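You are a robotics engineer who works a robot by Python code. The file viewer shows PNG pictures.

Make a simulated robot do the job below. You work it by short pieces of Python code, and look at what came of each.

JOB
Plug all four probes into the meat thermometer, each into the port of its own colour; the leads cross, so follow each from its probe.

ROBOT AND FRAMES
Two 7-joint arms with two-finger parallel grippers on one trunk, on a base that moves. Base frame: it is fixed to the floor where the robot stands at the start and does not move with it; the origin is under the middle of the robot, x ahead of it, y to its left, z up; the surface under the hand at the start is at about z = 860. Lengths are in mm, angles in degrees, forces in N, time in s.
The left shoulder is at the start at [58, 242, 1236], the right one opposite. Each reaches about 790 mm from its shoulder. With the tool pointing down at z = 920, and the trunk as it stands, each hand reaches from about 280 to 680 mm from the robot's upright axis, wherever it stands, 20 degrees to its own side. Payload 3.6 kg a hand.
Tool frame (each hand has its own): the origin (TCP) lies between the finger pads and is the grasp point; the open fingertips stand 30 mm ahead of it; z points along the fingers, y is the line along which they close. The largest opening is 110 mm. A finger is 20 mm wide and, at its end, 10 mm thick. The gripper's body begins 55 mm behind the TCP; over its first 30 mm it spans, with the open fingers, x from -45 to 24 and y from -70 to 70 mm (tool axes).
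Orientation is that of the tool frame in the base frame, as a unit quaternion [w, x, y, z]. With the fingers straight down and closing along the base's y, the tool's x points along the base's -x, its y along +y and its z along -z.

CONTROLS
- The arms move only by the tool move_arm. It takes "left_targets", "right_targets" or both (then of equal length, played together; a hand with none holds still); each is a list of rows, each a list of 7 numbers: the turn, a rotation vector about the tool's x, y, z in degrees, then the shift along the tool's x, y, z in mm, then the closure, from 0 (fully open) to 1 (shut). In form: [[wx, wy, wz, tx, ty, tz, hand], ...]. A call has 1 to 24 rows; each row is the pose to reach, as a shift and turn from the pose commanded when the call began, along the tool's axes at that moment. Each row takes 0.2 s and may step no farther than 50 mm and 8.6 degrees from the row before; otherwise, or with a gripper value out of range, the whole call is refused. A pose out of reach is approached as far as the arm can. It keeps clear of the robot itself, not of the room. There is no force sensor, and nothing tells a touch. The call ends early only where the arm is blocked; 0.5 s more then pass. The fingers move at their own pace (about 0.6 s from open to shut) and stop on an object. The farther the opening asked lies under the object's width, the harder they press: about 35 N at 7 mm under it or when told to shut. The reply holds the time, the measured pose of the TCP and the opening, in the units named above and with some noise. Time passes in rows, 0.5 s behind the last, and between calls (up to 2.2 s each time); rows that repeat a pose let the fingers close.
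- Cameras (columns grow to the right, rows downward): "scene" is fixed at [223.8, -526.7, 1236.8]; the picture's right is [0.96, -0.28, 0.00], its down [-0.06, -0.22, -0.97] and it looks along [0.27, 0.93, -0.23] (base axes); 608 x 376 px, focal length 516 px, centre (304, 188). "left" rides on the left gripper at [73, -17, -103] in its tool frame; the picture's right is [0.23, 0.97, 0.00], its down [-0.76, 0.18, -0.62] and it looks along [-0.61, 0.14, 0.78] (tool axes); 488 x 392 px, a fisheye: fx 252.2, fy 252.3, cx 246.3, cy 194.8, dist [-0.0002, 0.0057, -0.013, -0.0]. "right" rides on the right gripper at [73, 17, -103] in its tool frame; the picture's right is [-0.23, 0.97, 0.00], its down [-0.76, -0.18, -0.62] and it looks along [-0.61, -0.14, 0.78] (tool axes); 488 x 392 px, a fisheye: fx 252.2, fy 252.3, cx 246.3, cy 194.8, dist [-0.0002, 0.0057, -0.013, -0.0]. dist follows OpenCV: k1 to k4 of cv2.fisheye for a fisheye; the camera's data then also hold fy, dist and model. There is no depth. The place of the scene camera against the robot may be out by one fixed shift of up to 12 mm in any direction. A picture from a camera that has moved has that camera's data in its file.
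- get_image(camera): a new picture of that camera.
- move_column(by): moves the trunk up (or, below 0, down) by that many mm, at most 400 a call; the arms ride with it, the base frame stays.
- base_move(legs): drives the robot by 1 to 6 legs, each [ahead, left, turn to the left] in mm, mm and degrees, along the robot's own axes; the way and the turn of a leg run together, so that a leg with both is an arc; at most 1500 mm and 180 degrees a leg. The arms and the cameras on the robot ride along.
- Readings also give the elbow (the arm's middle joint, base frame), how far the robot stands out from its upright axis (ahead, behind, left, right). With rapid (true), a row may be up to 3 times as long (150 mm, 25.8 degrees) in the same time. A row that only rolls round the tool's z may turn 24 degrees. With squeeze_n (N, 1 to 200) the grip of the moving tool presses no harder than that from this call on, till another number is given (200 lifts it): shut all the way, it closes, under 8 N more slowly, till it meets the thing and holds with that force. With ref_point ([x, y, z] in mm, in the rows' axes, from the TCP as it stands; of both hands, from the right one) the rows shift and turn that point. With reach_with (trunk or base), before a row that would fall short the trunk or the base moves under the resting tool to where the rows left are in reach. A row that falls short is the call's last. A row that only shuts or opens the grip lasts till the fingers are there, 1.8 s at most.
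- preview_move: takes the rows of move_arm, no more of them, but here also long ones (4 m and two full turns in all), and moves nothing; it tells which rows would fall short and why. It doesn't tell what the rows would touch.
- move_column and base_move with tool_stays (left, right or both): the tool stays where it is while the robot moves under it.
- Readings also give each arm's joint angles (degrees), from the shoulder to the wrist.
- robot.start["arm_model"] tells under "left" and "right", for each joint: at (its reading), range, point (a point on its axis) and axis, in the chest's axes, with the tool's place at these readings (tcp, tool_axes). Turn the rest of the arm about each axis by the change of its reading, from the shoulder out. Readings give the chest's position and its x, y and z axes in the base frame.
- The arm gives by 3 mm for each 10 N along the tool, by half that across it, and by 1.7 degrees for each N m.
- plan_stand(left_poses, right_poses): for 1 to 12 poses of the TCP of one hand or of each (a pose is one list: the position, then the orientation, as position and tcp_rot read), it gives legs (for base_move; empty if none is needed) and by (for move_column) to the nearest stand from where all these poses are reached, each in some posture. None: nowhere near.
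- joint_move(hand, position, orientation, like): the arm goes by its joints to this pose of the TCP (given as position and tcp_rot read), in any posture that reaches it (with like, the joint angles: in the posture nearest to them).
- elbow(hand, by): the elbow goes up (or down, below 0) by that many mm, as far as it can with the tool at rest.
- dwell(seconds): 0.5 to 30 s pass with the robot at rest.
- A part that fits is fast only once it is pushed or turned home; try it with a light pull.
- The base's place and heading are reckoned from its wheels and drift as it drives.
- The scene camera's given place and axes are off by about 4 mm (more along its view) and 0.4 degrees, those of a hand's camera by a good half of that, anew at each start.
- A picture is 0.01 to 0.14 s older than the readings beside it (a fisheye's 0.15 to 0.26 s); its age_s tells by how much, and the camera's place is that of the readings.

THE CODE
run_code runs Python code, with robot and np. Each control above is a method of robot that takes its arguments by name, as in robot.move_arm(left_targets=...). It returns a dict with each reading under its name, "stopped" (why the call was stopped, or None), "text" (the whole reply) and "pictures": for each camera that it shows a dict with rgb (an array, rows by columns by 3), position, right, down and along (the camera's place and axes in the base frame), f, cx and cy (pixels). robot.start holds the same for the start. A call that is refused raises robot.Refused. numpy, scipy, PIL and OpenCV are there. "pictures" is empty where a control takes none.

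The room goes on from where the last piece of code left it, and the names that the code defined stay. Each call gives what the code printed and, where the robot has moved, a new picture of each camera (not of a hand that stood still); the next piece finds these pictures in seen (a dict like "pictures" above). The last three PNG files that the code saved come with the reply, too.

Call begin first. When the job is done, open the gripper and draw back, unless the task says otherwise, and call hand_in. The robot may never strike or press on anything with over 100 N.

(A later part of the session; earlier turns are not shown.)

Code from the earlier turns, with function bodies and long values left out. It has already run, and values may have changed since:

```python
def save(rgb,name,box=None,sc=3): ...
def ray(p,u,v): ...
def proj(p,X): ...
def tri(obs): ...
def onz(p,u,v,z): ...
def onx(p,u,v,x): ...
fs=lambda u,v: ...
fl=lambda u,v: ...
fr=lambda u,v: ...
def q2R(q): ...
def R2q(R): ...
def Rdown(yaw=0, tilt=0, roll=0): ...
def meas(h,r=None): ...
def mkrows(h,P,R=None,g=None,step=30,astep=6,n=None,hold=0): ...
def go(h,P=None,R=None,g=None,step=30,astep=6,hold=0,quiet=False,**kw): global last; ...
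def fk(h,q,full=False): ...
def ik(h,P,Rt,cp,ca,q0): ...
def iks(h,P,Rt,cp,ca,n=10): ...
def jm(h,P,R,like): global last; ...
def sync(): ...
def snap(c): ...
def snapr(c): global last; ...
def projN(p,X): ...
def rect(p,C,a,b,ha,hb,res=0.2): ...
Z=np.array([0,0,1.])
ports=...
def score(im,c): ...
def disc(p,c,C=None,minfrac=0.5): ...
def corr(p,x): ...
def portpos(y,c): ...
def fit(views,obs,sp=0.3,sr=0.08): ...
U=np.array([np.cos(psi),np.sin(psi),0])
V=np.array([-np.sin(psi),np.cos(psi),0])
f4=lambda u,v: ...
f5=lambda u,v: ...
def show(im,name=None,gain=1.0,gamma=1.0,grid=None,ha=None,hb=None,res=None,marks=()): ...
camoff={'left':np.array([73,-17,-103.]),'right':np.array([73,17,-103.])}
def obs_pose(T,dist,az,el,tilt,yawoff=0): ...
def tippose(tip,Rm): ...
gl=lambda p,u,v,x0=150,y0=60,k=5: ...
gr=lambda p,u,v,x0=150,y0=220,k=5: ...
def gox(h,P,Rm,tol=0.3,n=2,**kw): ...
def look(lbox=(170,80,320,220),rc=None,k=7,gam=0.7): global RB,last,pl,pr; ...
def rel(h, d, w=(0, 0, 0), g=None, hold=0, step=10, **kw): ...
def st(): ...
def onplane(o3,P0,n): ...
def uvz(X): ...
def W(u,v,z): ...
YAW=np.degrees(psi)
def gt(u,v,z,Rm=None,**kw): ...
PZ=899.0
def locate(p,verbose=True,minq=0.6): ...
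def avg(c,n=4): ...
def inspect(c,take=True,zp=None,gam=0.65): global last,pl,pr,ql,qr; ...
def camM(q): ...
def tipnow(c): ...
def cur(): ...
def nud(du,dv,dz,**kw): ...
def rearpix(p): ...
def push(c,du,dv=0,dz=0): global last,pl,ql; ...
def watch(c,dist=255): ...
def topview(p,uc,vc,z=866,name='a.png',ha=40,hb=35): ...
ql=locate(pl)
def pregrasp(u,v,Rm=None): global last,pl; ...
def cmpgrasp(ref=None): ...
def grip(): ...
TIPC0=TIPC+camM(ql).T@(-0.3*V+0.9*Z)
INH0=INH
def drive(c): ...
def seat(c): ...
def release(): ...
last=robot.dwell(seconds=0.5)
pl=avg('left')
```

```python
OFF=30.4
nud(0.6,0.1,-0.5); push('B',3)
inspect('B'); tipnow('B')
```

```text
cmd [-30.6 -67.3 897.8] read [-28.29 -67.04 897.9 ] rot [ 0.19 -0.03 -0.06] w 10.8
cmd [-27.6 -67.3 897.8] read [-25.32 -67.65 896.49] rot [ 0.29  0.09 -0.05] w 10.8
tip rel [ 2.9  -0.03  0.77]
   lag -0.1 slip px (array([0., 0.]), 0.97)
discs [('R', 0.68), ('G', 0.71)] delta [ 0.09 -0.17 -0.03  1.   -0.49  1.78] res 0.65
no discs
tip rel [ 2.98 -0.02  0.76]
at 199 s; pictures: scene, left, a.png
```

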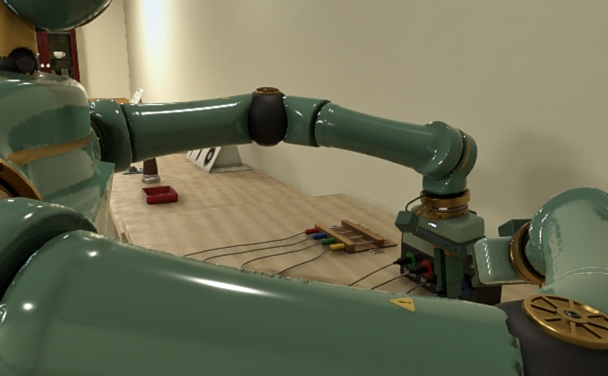

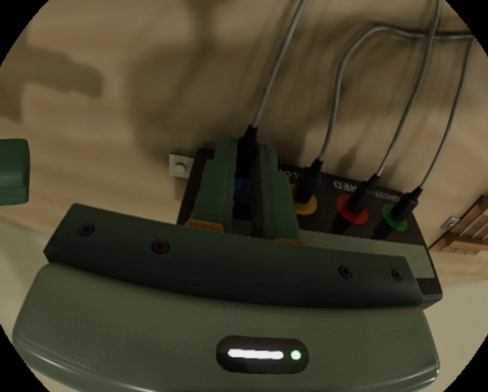

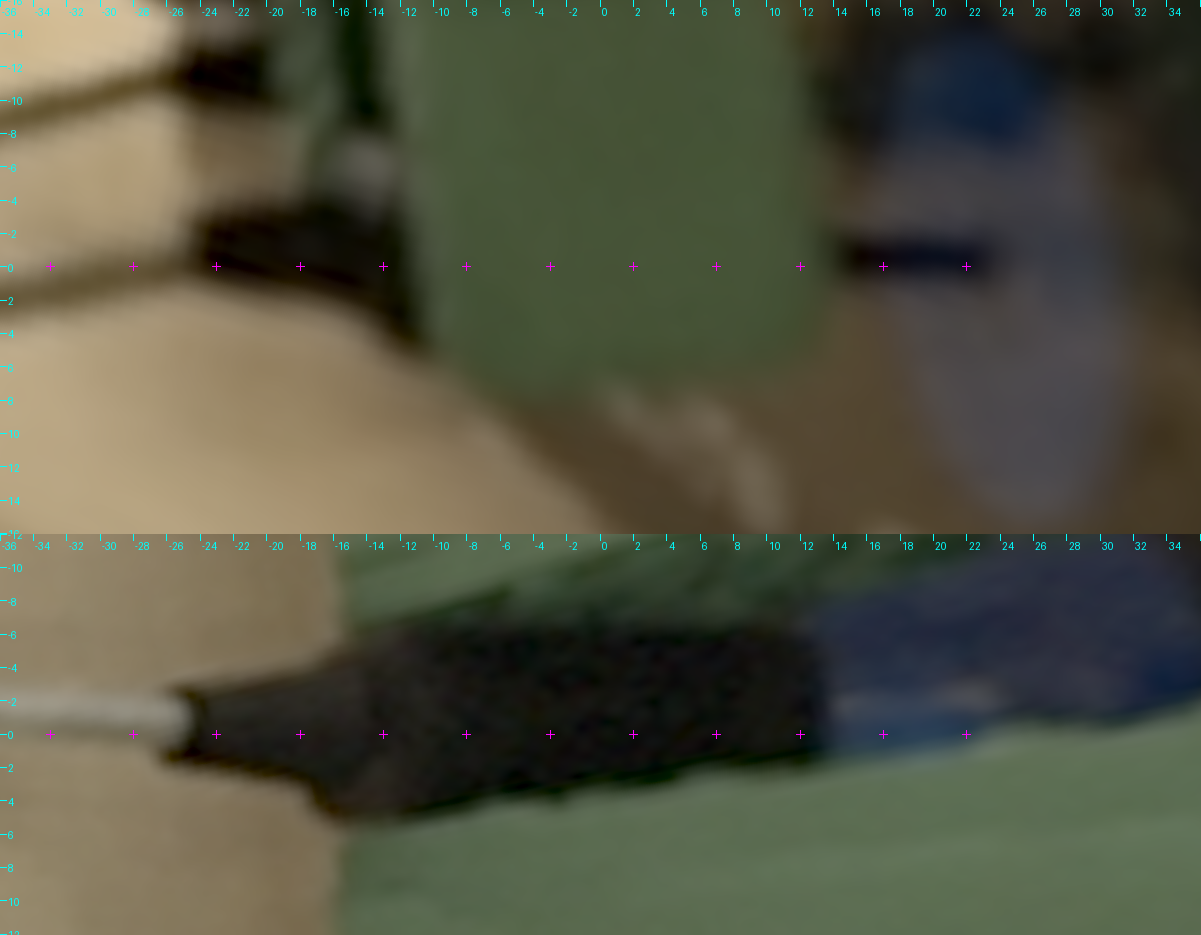

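```python
ok=True
for du in(3,3,3,3):
    d=push('B',du,0,-0.05); lag=cur()[0]+OFF-d[0]
    if lag>4.5 or np.abs(rearpix(pl)[0]).max()>1 or last['stopped']: ok=False; print('halt'); break
if ok: seat('B')
inspect('B')
```

```text
cmd [-24.6  -67.3  897.75] read [-22.17 -67.26 897.18] rot [ 0.06  0.19 -0.07] w 10.8
tip rel [ 5.65 -0.2  -0.03]
   lag 0.15 slip px (array([0., 0.]), 0.97)
cmd [-21.6 -67.3 897.7] read [-19.81 -66.48 897.18] rot [-0.06  0.18 -0.08] w 10.8
tip rel [ 8.09 -0.38  0.14]
   lag 0.71 slip px (array([-0.12,  0.12]), 0.96)
cmd [-18.6  -67.3  897.65] read [-17.54 -66.68 895.96] rot [0.03 0.41 0.05] w 10.8
tip rel [ 9.92 -0.36  0.16]
   lag 1.88 slip px (array([-0.12,  0.12]), 0.95)
cmd [-15.6 -67.3 897.6] read [-18.06 -67.01 895.86] rot [ 0.04  0.53 -0.18] w 10.8
tip rel [11.42 -0.15 -0.14]
   lag 3.38 slip px (array([-0.25,  0.12]), 0.94)
cmd [-14.   -67.3  897.68] read [-15.57 -67.24 896.46] rot [ 0.15  0.54 -0.17] w 10.8
tip rel [14.41 -0.21 -0.2 ]
   lag 1.99 slip px (array([-0.25,  0.12]), 0.91)
cmd [-12.4  -67.3  897.76] read [-12.33 -66.24 896.75] rot [ 0.14  0.65 -0.17] w 10.8
tip rel [14.18 -1.51  1.39]
   lag 3.82 slip px (array([-0.25,  0.12]), 0.91)
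cmd [-10.8  -67.3  897.84] read [-12.29 -66.24 896.84] rot [0.12 0.76 0.06] w 10.8
tip rel [14.48 -1.27  1.13]
   lag 5.12 slip px (array([-0.25,  0.  ]), 0.92)
cmd [ -9.2  -67.3  897.92] read [-12.35 -66.18 896.83] rot [0.22 0.89 0.06] w 10.8
tip rel [14.48 -1.3   1.15]
   lag 6.72 slip px (array([-0.25,  0.12]), 0.9)
cmd [-15.92 -67.3  897.92] read [-12.28 -66.27 896.5 ] rot [ 0.07 -0.04  0.04] w 10.8
tip rel [15.61 -0.13 -0.15]
   lag -1.13 slip px (array([-0.38,  0.12]), 0.9)
cmd [-17.42 -67.3  897.92] read [-12.31 -66.26 896.4 ] rot [ 0.08 -0.16 -0.06] w 10.8
tip rel [14.93 -0.68  0.52]
   lag -1.95 slip px (array([-0.5 ,  0.38]), 0.89)
cmd [-15.92 -67.3  897.92] read [-12.3  -66.17 896.5 ] rot [ 0.09 -0.16 -0.19] w 10.8
tip rel [15.55 -0.14 -0.05]
   lag -1.07 slip px (array([-0.38,  0.12]), 0.92)
discs [('R', 0.68), ('G', 0.64)] delta [ 0.04 -0.2  -0.03  1.43  0.12  2.09] res 0.76
no discs
at 213 s; pictures: scene, left, a.png
```

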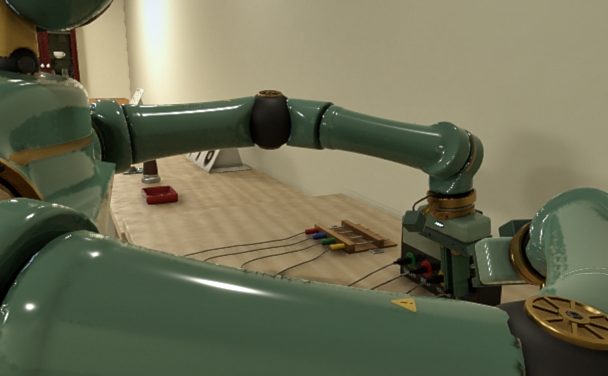

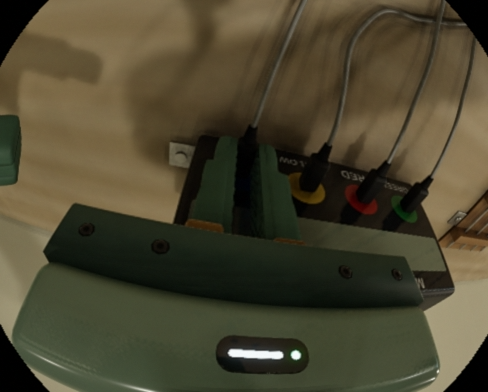

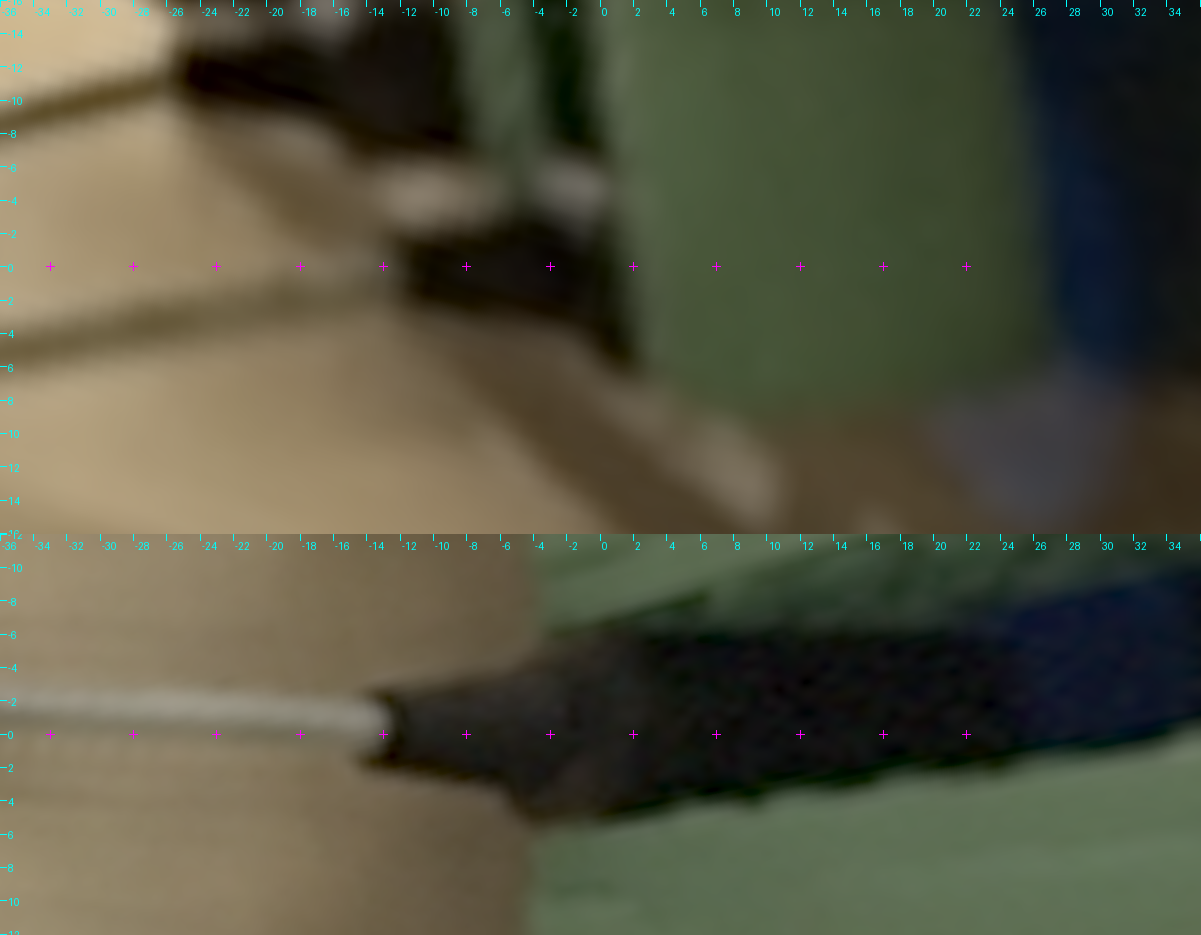

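```python
nud(0.9,0,0)
release()
gt(-70,-30,950,step=15)
last=robot.dwell(seconds=0.5); pr=avg('right'); save(255*(pr['rgb'][::-1,::-1]/255)**0.7,'c.png',(150,240,320,350),8)
rel('right',(-60,-120,110),step=20)
gt(-70,0,950,Rdown(YAW,15),g=0,hold=3,step=15)
last=robot.dwell(seconds=0.5); pl=avg('left'); ql=locate(pl)
im,_,_=rect(ql,W(-22,0,PZ),-V,-U,100,42,0.13); show(im,'a.png',1.3,0.55,10,100,42,0.13,marks=[(k,j) for k in(-90,-45,0,45,90) for j in(-22,13)])
```

```text
cmd [-15.02 -67.3  897.92] read [-12.32 -66.11 896.49] rot [ 0.18  0.08 -0.06] w 10.8
23.8
cmd [-19.02 -67.3  919.92] read [-16.77 -66.5  920.8 ] rot [ 0.16 -0.04  0.4 ] w 23.8
cmd [-44.02 -67.3  929.92] read [-42.49 -67.22 928.7 ] rot [ 0.16 -0.04  0.4 ] w 23.8
cmd [-70 -30 950] read [-66.91 -29.98 948.3 ] rot [ 0.16 -0.04  0.4 ] w 23.8
cmd [-70   0 950] read [-67.96   1.77 950.35] rot [ 0.11 -0.21 -0.  ] w 109.7
discs [('Y', 0.75), ('R', 0.71), ('G', 0.69)] delta [-0.12  0.09  0.04  1.06  0.85  1.03] res 0.27
at 222 s; pictures: scene, right, left, c.png, a.png
```

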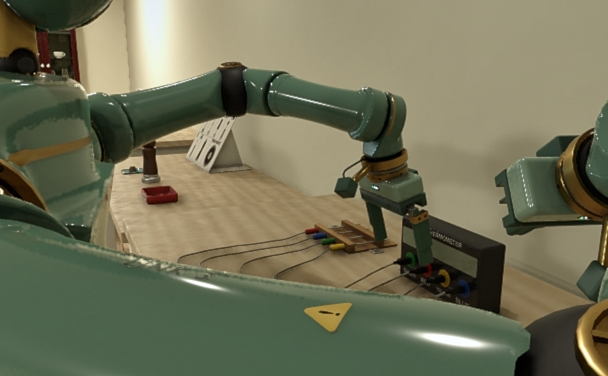

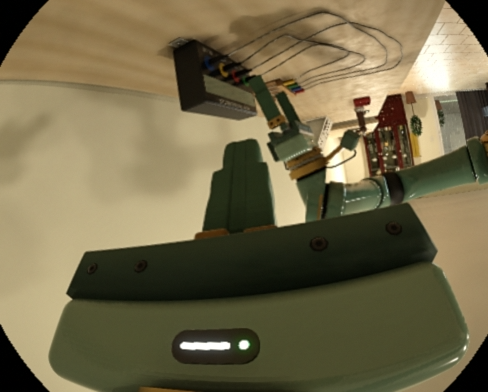

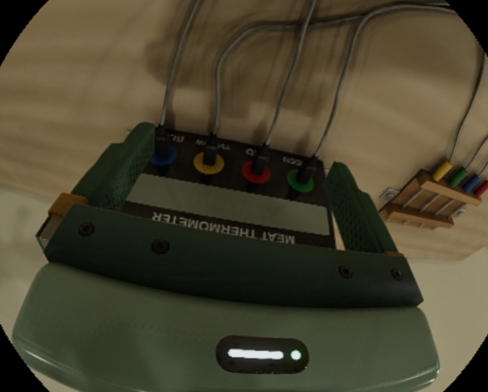

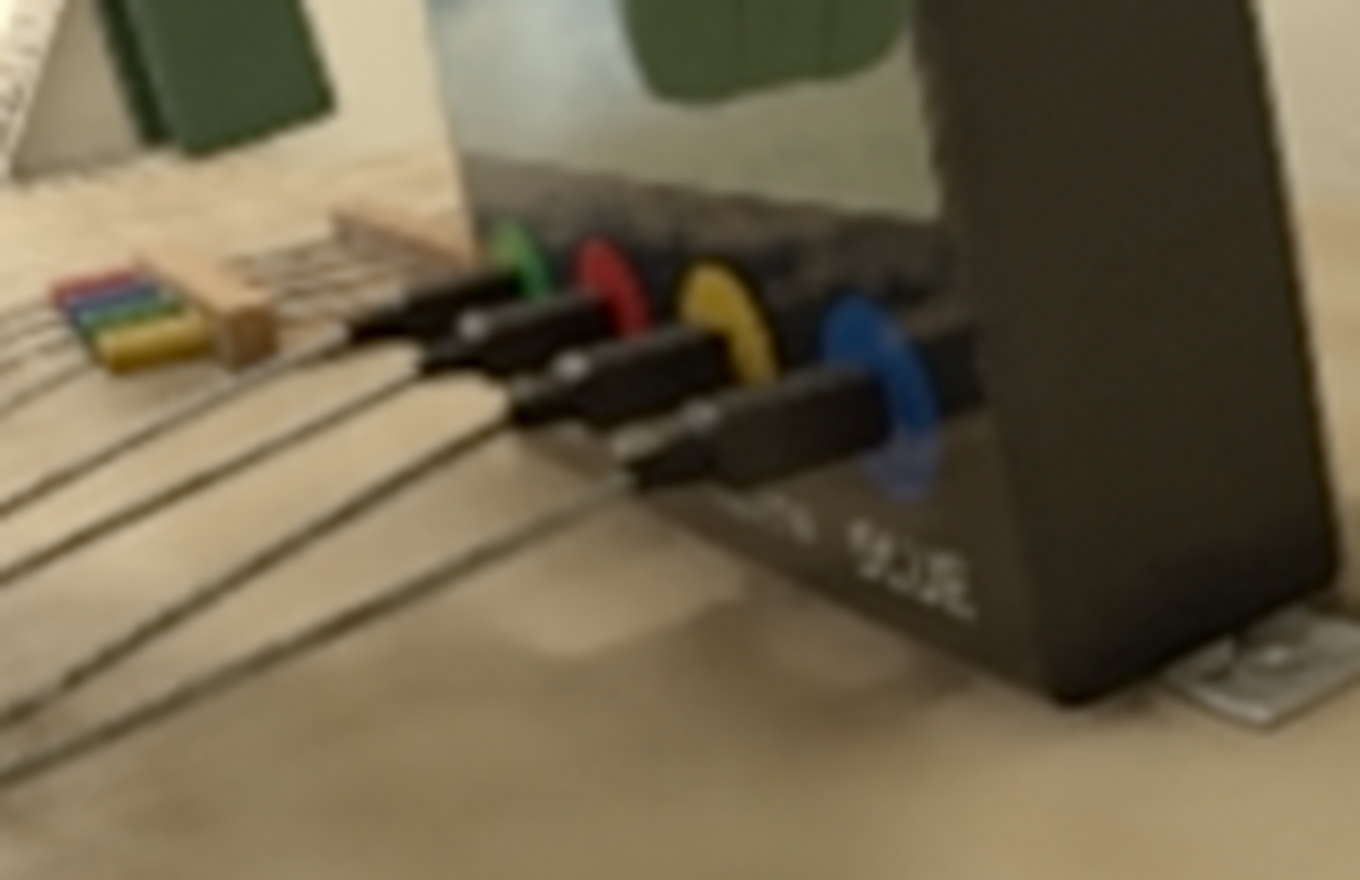

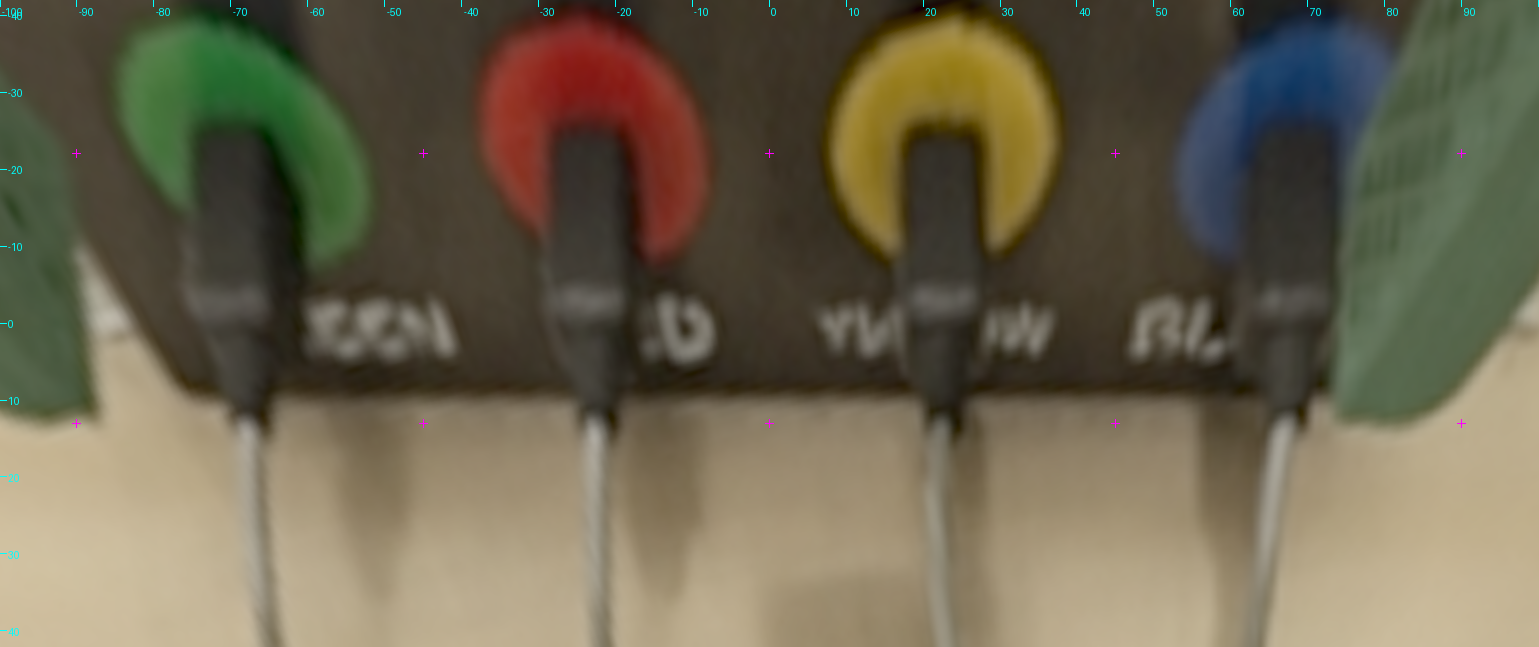

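```python
gt(-130,40,1020,Rdown(YAW,15),step=20)
for dist,el,tilt,yo in[(190,25,58,-10),(210,22,62,-10),(230,20,66,-10),(230,20,66,0)]:
    P,Rm,cam=obs_pose(ports['B'],dist,1.2,el,tilt,yo)
    rows,_=mkrows('right',P,Rm,step=20); print(uvz(P+30*Rm[:,2]),uvz(cam),robot.preview_move(right_targets=rows)['text'])
```

```text
cmd [-130   40 1020] read [-129.6    39.5  1021.17] rot [ 0.11 -0.33  0.11] w 109.7
[ 42.49 -94.37 970.73] [  -3.61 -239.66  979.3 ] right hand would fall short: row 13, 14 (row 13: the arm is stretched; short by 12.0 mm and 0.0 degrees; the last pose is in reach with the trunk moved by -100.0 mm; with reach_with the robot looks for a place from which the rows are in reach)
[  42.06 -116.65  979.68] [  -4.08 -262.17  977.67] right hand would fall short: row 12, 13 (row 12: the arm is stretched; short by 7.0 mm and 0.0 degrees; the last pose is in reach with the trunk moved by -50.0 mm; with reach_with the robot looks for a place from which the rows are in reach)
[  41.52 -138.57  990.26] [  -4.53 -283.58  977.66] right hand would fall short: row 12 (row 12: the arm is stretched; short by 22.0 mm and 1.0 degrees; the last pose is in reach with the trunk moved by -50.0 mm; with reach_with the robot looks for a place from which the rows are in reach)
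[  15.64 -132.78  990.26] [  -4.53 -283.58  977.66] right hand would fall short: row 11, 12 (row 11: the arm is stretched; short by 10.0 mm and 1.0 degrees; the last pose is in reach with the trunk moved by -100.0 mm; with reach_with the robot looks for a place from which the rows are in reach)
at 224 s; pictures: scene, left
```

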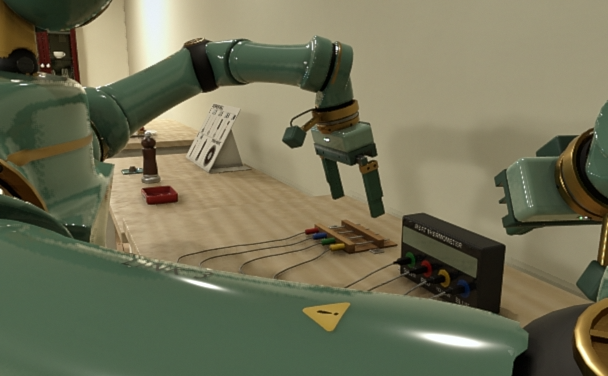

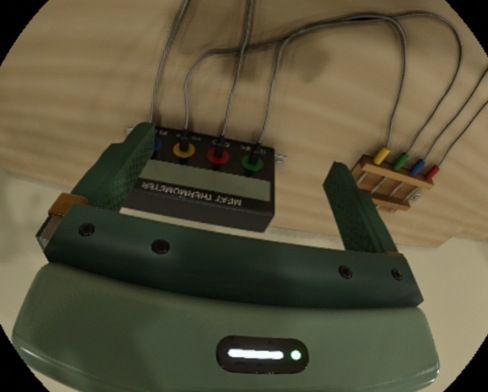

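```python
Rm=Rdown(YAW-90,50)
cam=W(-4,240,1030); P=cam-Rm@camoff['left']; print(uvz(P+30*Rm[:,2]),projN(corr(pl,np.zeros(6))|dict(position=cam,right=Rm@[.23,.97,0],down=Rm@[-.76,.18,-.62],along=Rm@[-.61,.14,.78]),ports['G']))
rows,_=mkrows('left',P+[0,0,40],Rm,n=1); print(robot.preview_move(left_targets=rows)['text'])
PV,RV=P,Rm
```

```text
[  13.     91.19 1000.43] [248.12  38.41]
every row is in reach
at 224 s; pictures: scene
```

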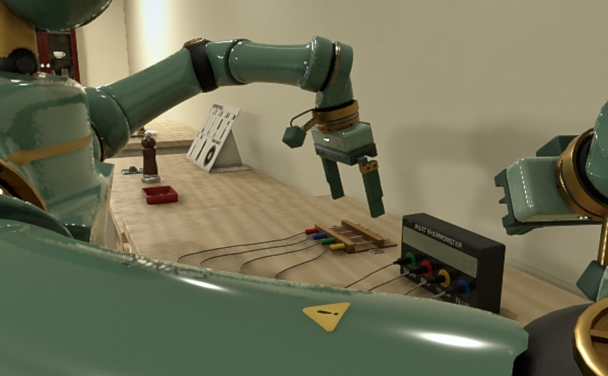

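```python
rel('left',(0,0,25),step=15)
go('left',PV+[0,0,45],RV,astep=6); 
if not last['stopped']: go('left',PV,RV,step=10)
last=robot.dwell(seconds=0.5); pl=avg('left',6)
im,_,_=rect(corr(pl,np.r_[0,0,0,1.2,0.3,1.3]),ports['G']-15*U+15*Z,-U,-Z,35,40,0.08); show(im,'a.png',1.2,0.6,5,35,40,0.08)
```

```text
left at [ 648.4  301.8 1065.1] err [2.78 0.83 0.39] rot err [-0.1  -0.15  0.18] w 109.7 t 228.6
left at [ 647.8  300.5 1019.8] err [ 2.18 -0.47  0.09] rot err [-0.1  -0.15  0.18] w 109.7 t 229.9
at 230 s; pictures: scene, left, a.png
```

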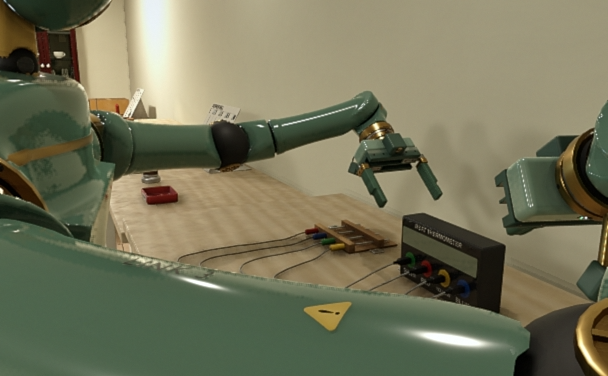

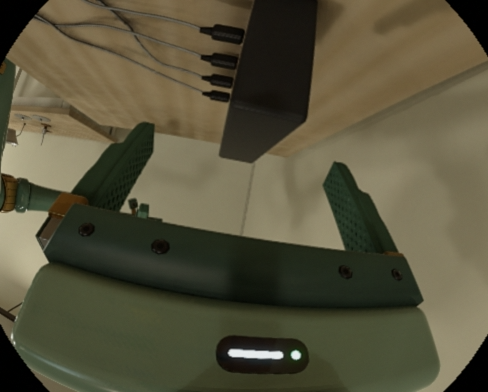

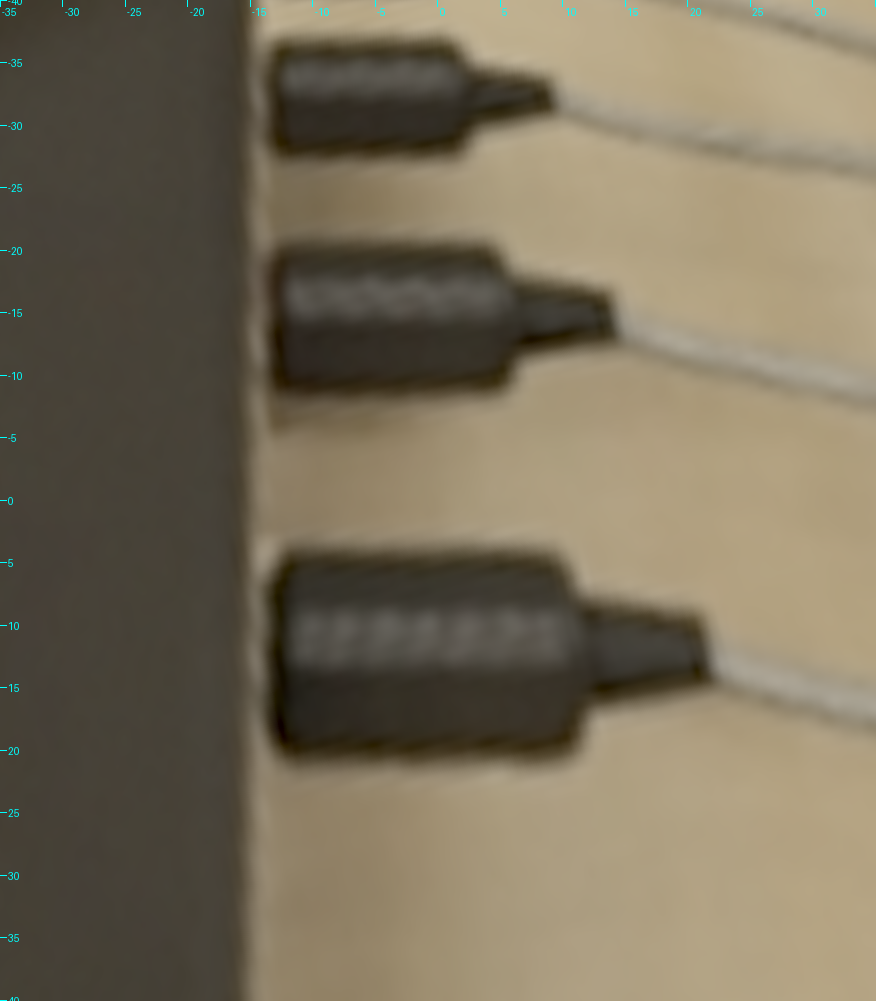

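```python
go('left',PV+[-30,0,70],RV,step=15)
go('left',(420,290,1110),Rdown(YAW,5),astep=6)
rel('right',(-60,-40,60),g=0,hold=3,step=20)
last=robot.dwell(seconds=2); pl=avg('left'); print(last['text'])
im,_,_=rect(pl,W(-150,160,863),-V,-U,300,220,0.42); show(im,'a.png',1.25,0.7)
```

```text
left at [ 615.9  302.9 1091.1] err [0.28 1.93 1.39] rot err [ 0.08 -0.1   0.25] w 109.7 t 232.0
left at [ 421.1  290.3 1110.8] err [1.1 0.3 0.8] rot err [ 0.2  -0.39  0.26] w 109.7 t 235.8
time: 239.5
left_position: [421.1, 290.7, 1110.3]
left_tcp_rot: [0.045, -0.077, 0.996, 0.003]
left_gripper_width: 109.7
left_joint angles: [130.4, 63.2, -90.4, 118.3, 156.5, -130.5, 113.5]
left_elbow: [236.7, 506.7, 1212.6]
right_position: [500.9, -163.5, 1150.2]
right_tcp_rot: [0.37, -0.564, 0.67, 0.31]
right_gripper_width: 109.8
right_joint angles: [109.6, 61.2, -77.8, 105.9, 151.6, -69.3, -19.0]
right_elbow: [262.8, -500.6, 1161.0]
trunk travel left (down, up): [-246.0, 517.0]
robot x, y, heading: [-3.2, -2.1, 0.0]
stands out: [571.0, 271.0, 572.0, 571.0]
chest position: [72.6, -0.7, 1133.1]
chest axes: [[0.9798, 0.0, -0.1999], [0.0, 1.0, 0.0], [0.1999, 0.0, 0.9798]]
at 240 s; pictures: scene, right, left, a.png
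```

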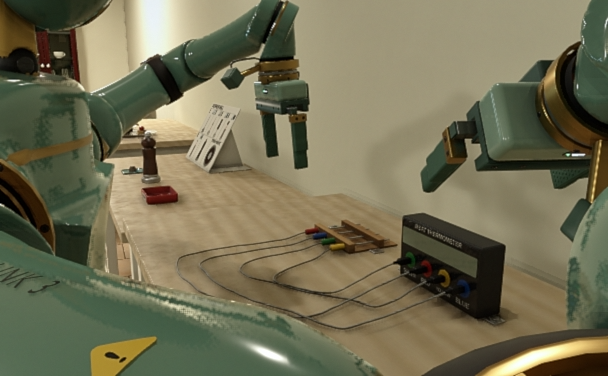

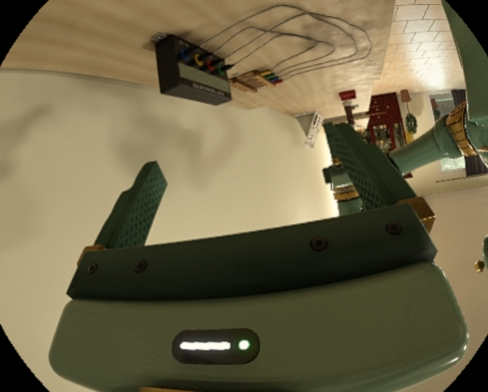

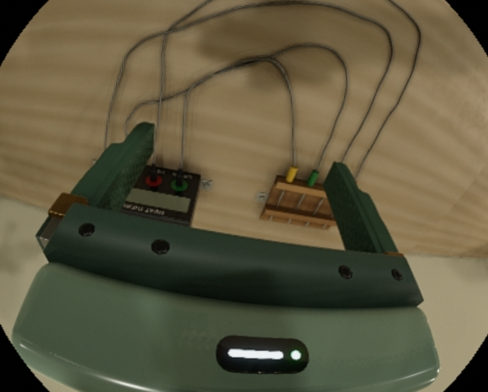

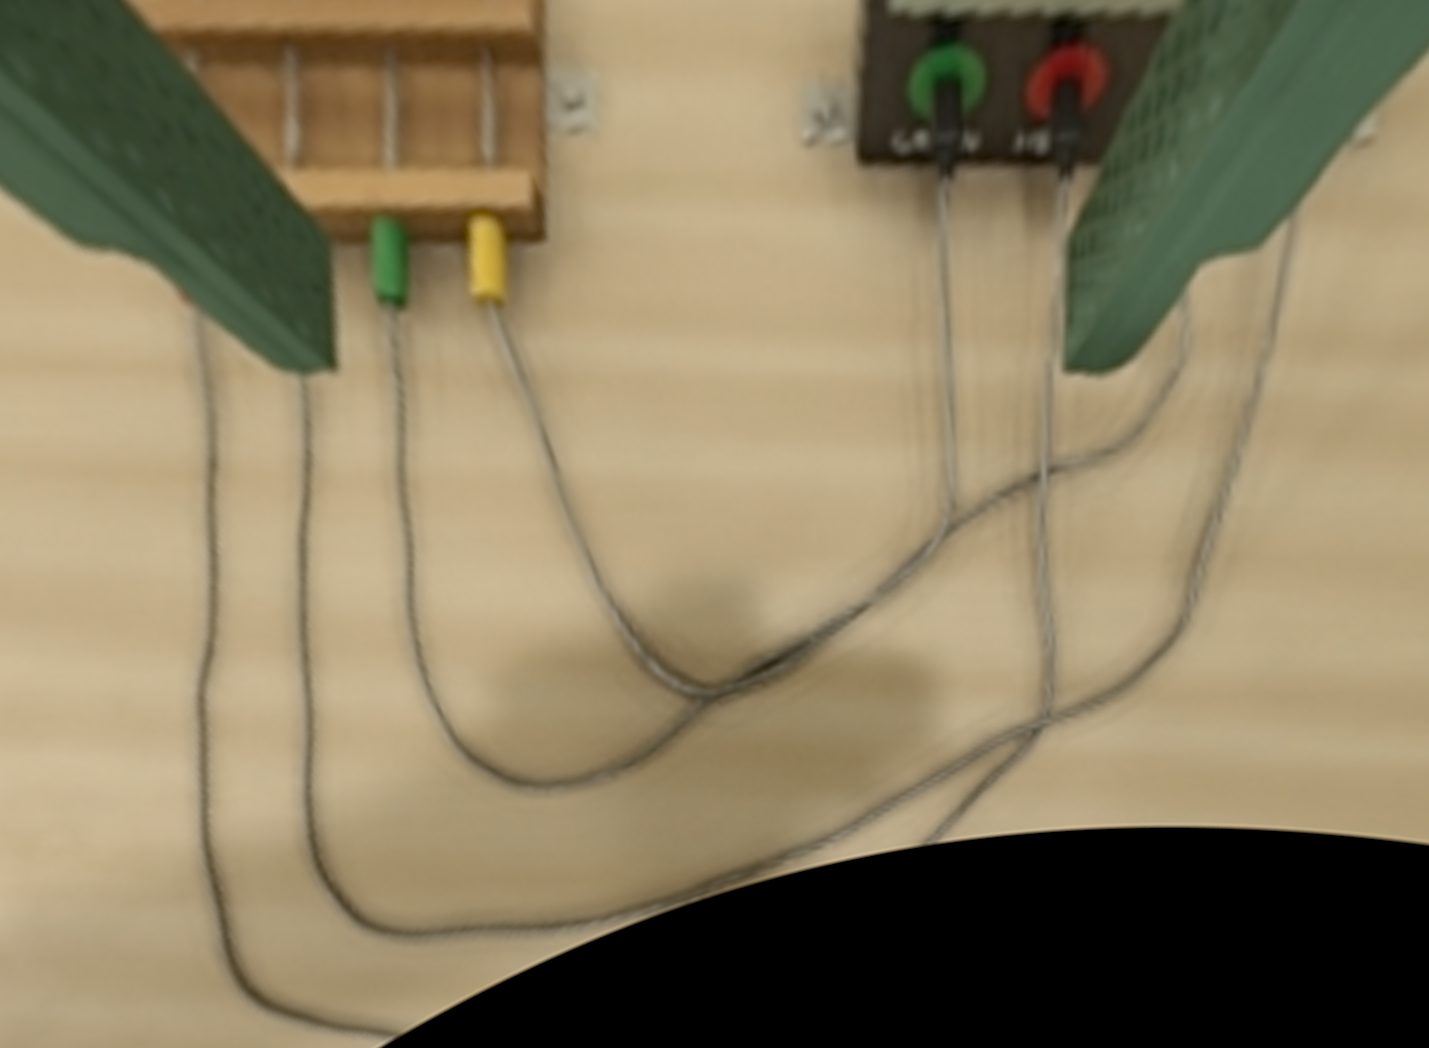

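Request:
hand_in()

```text
Handed in.
```

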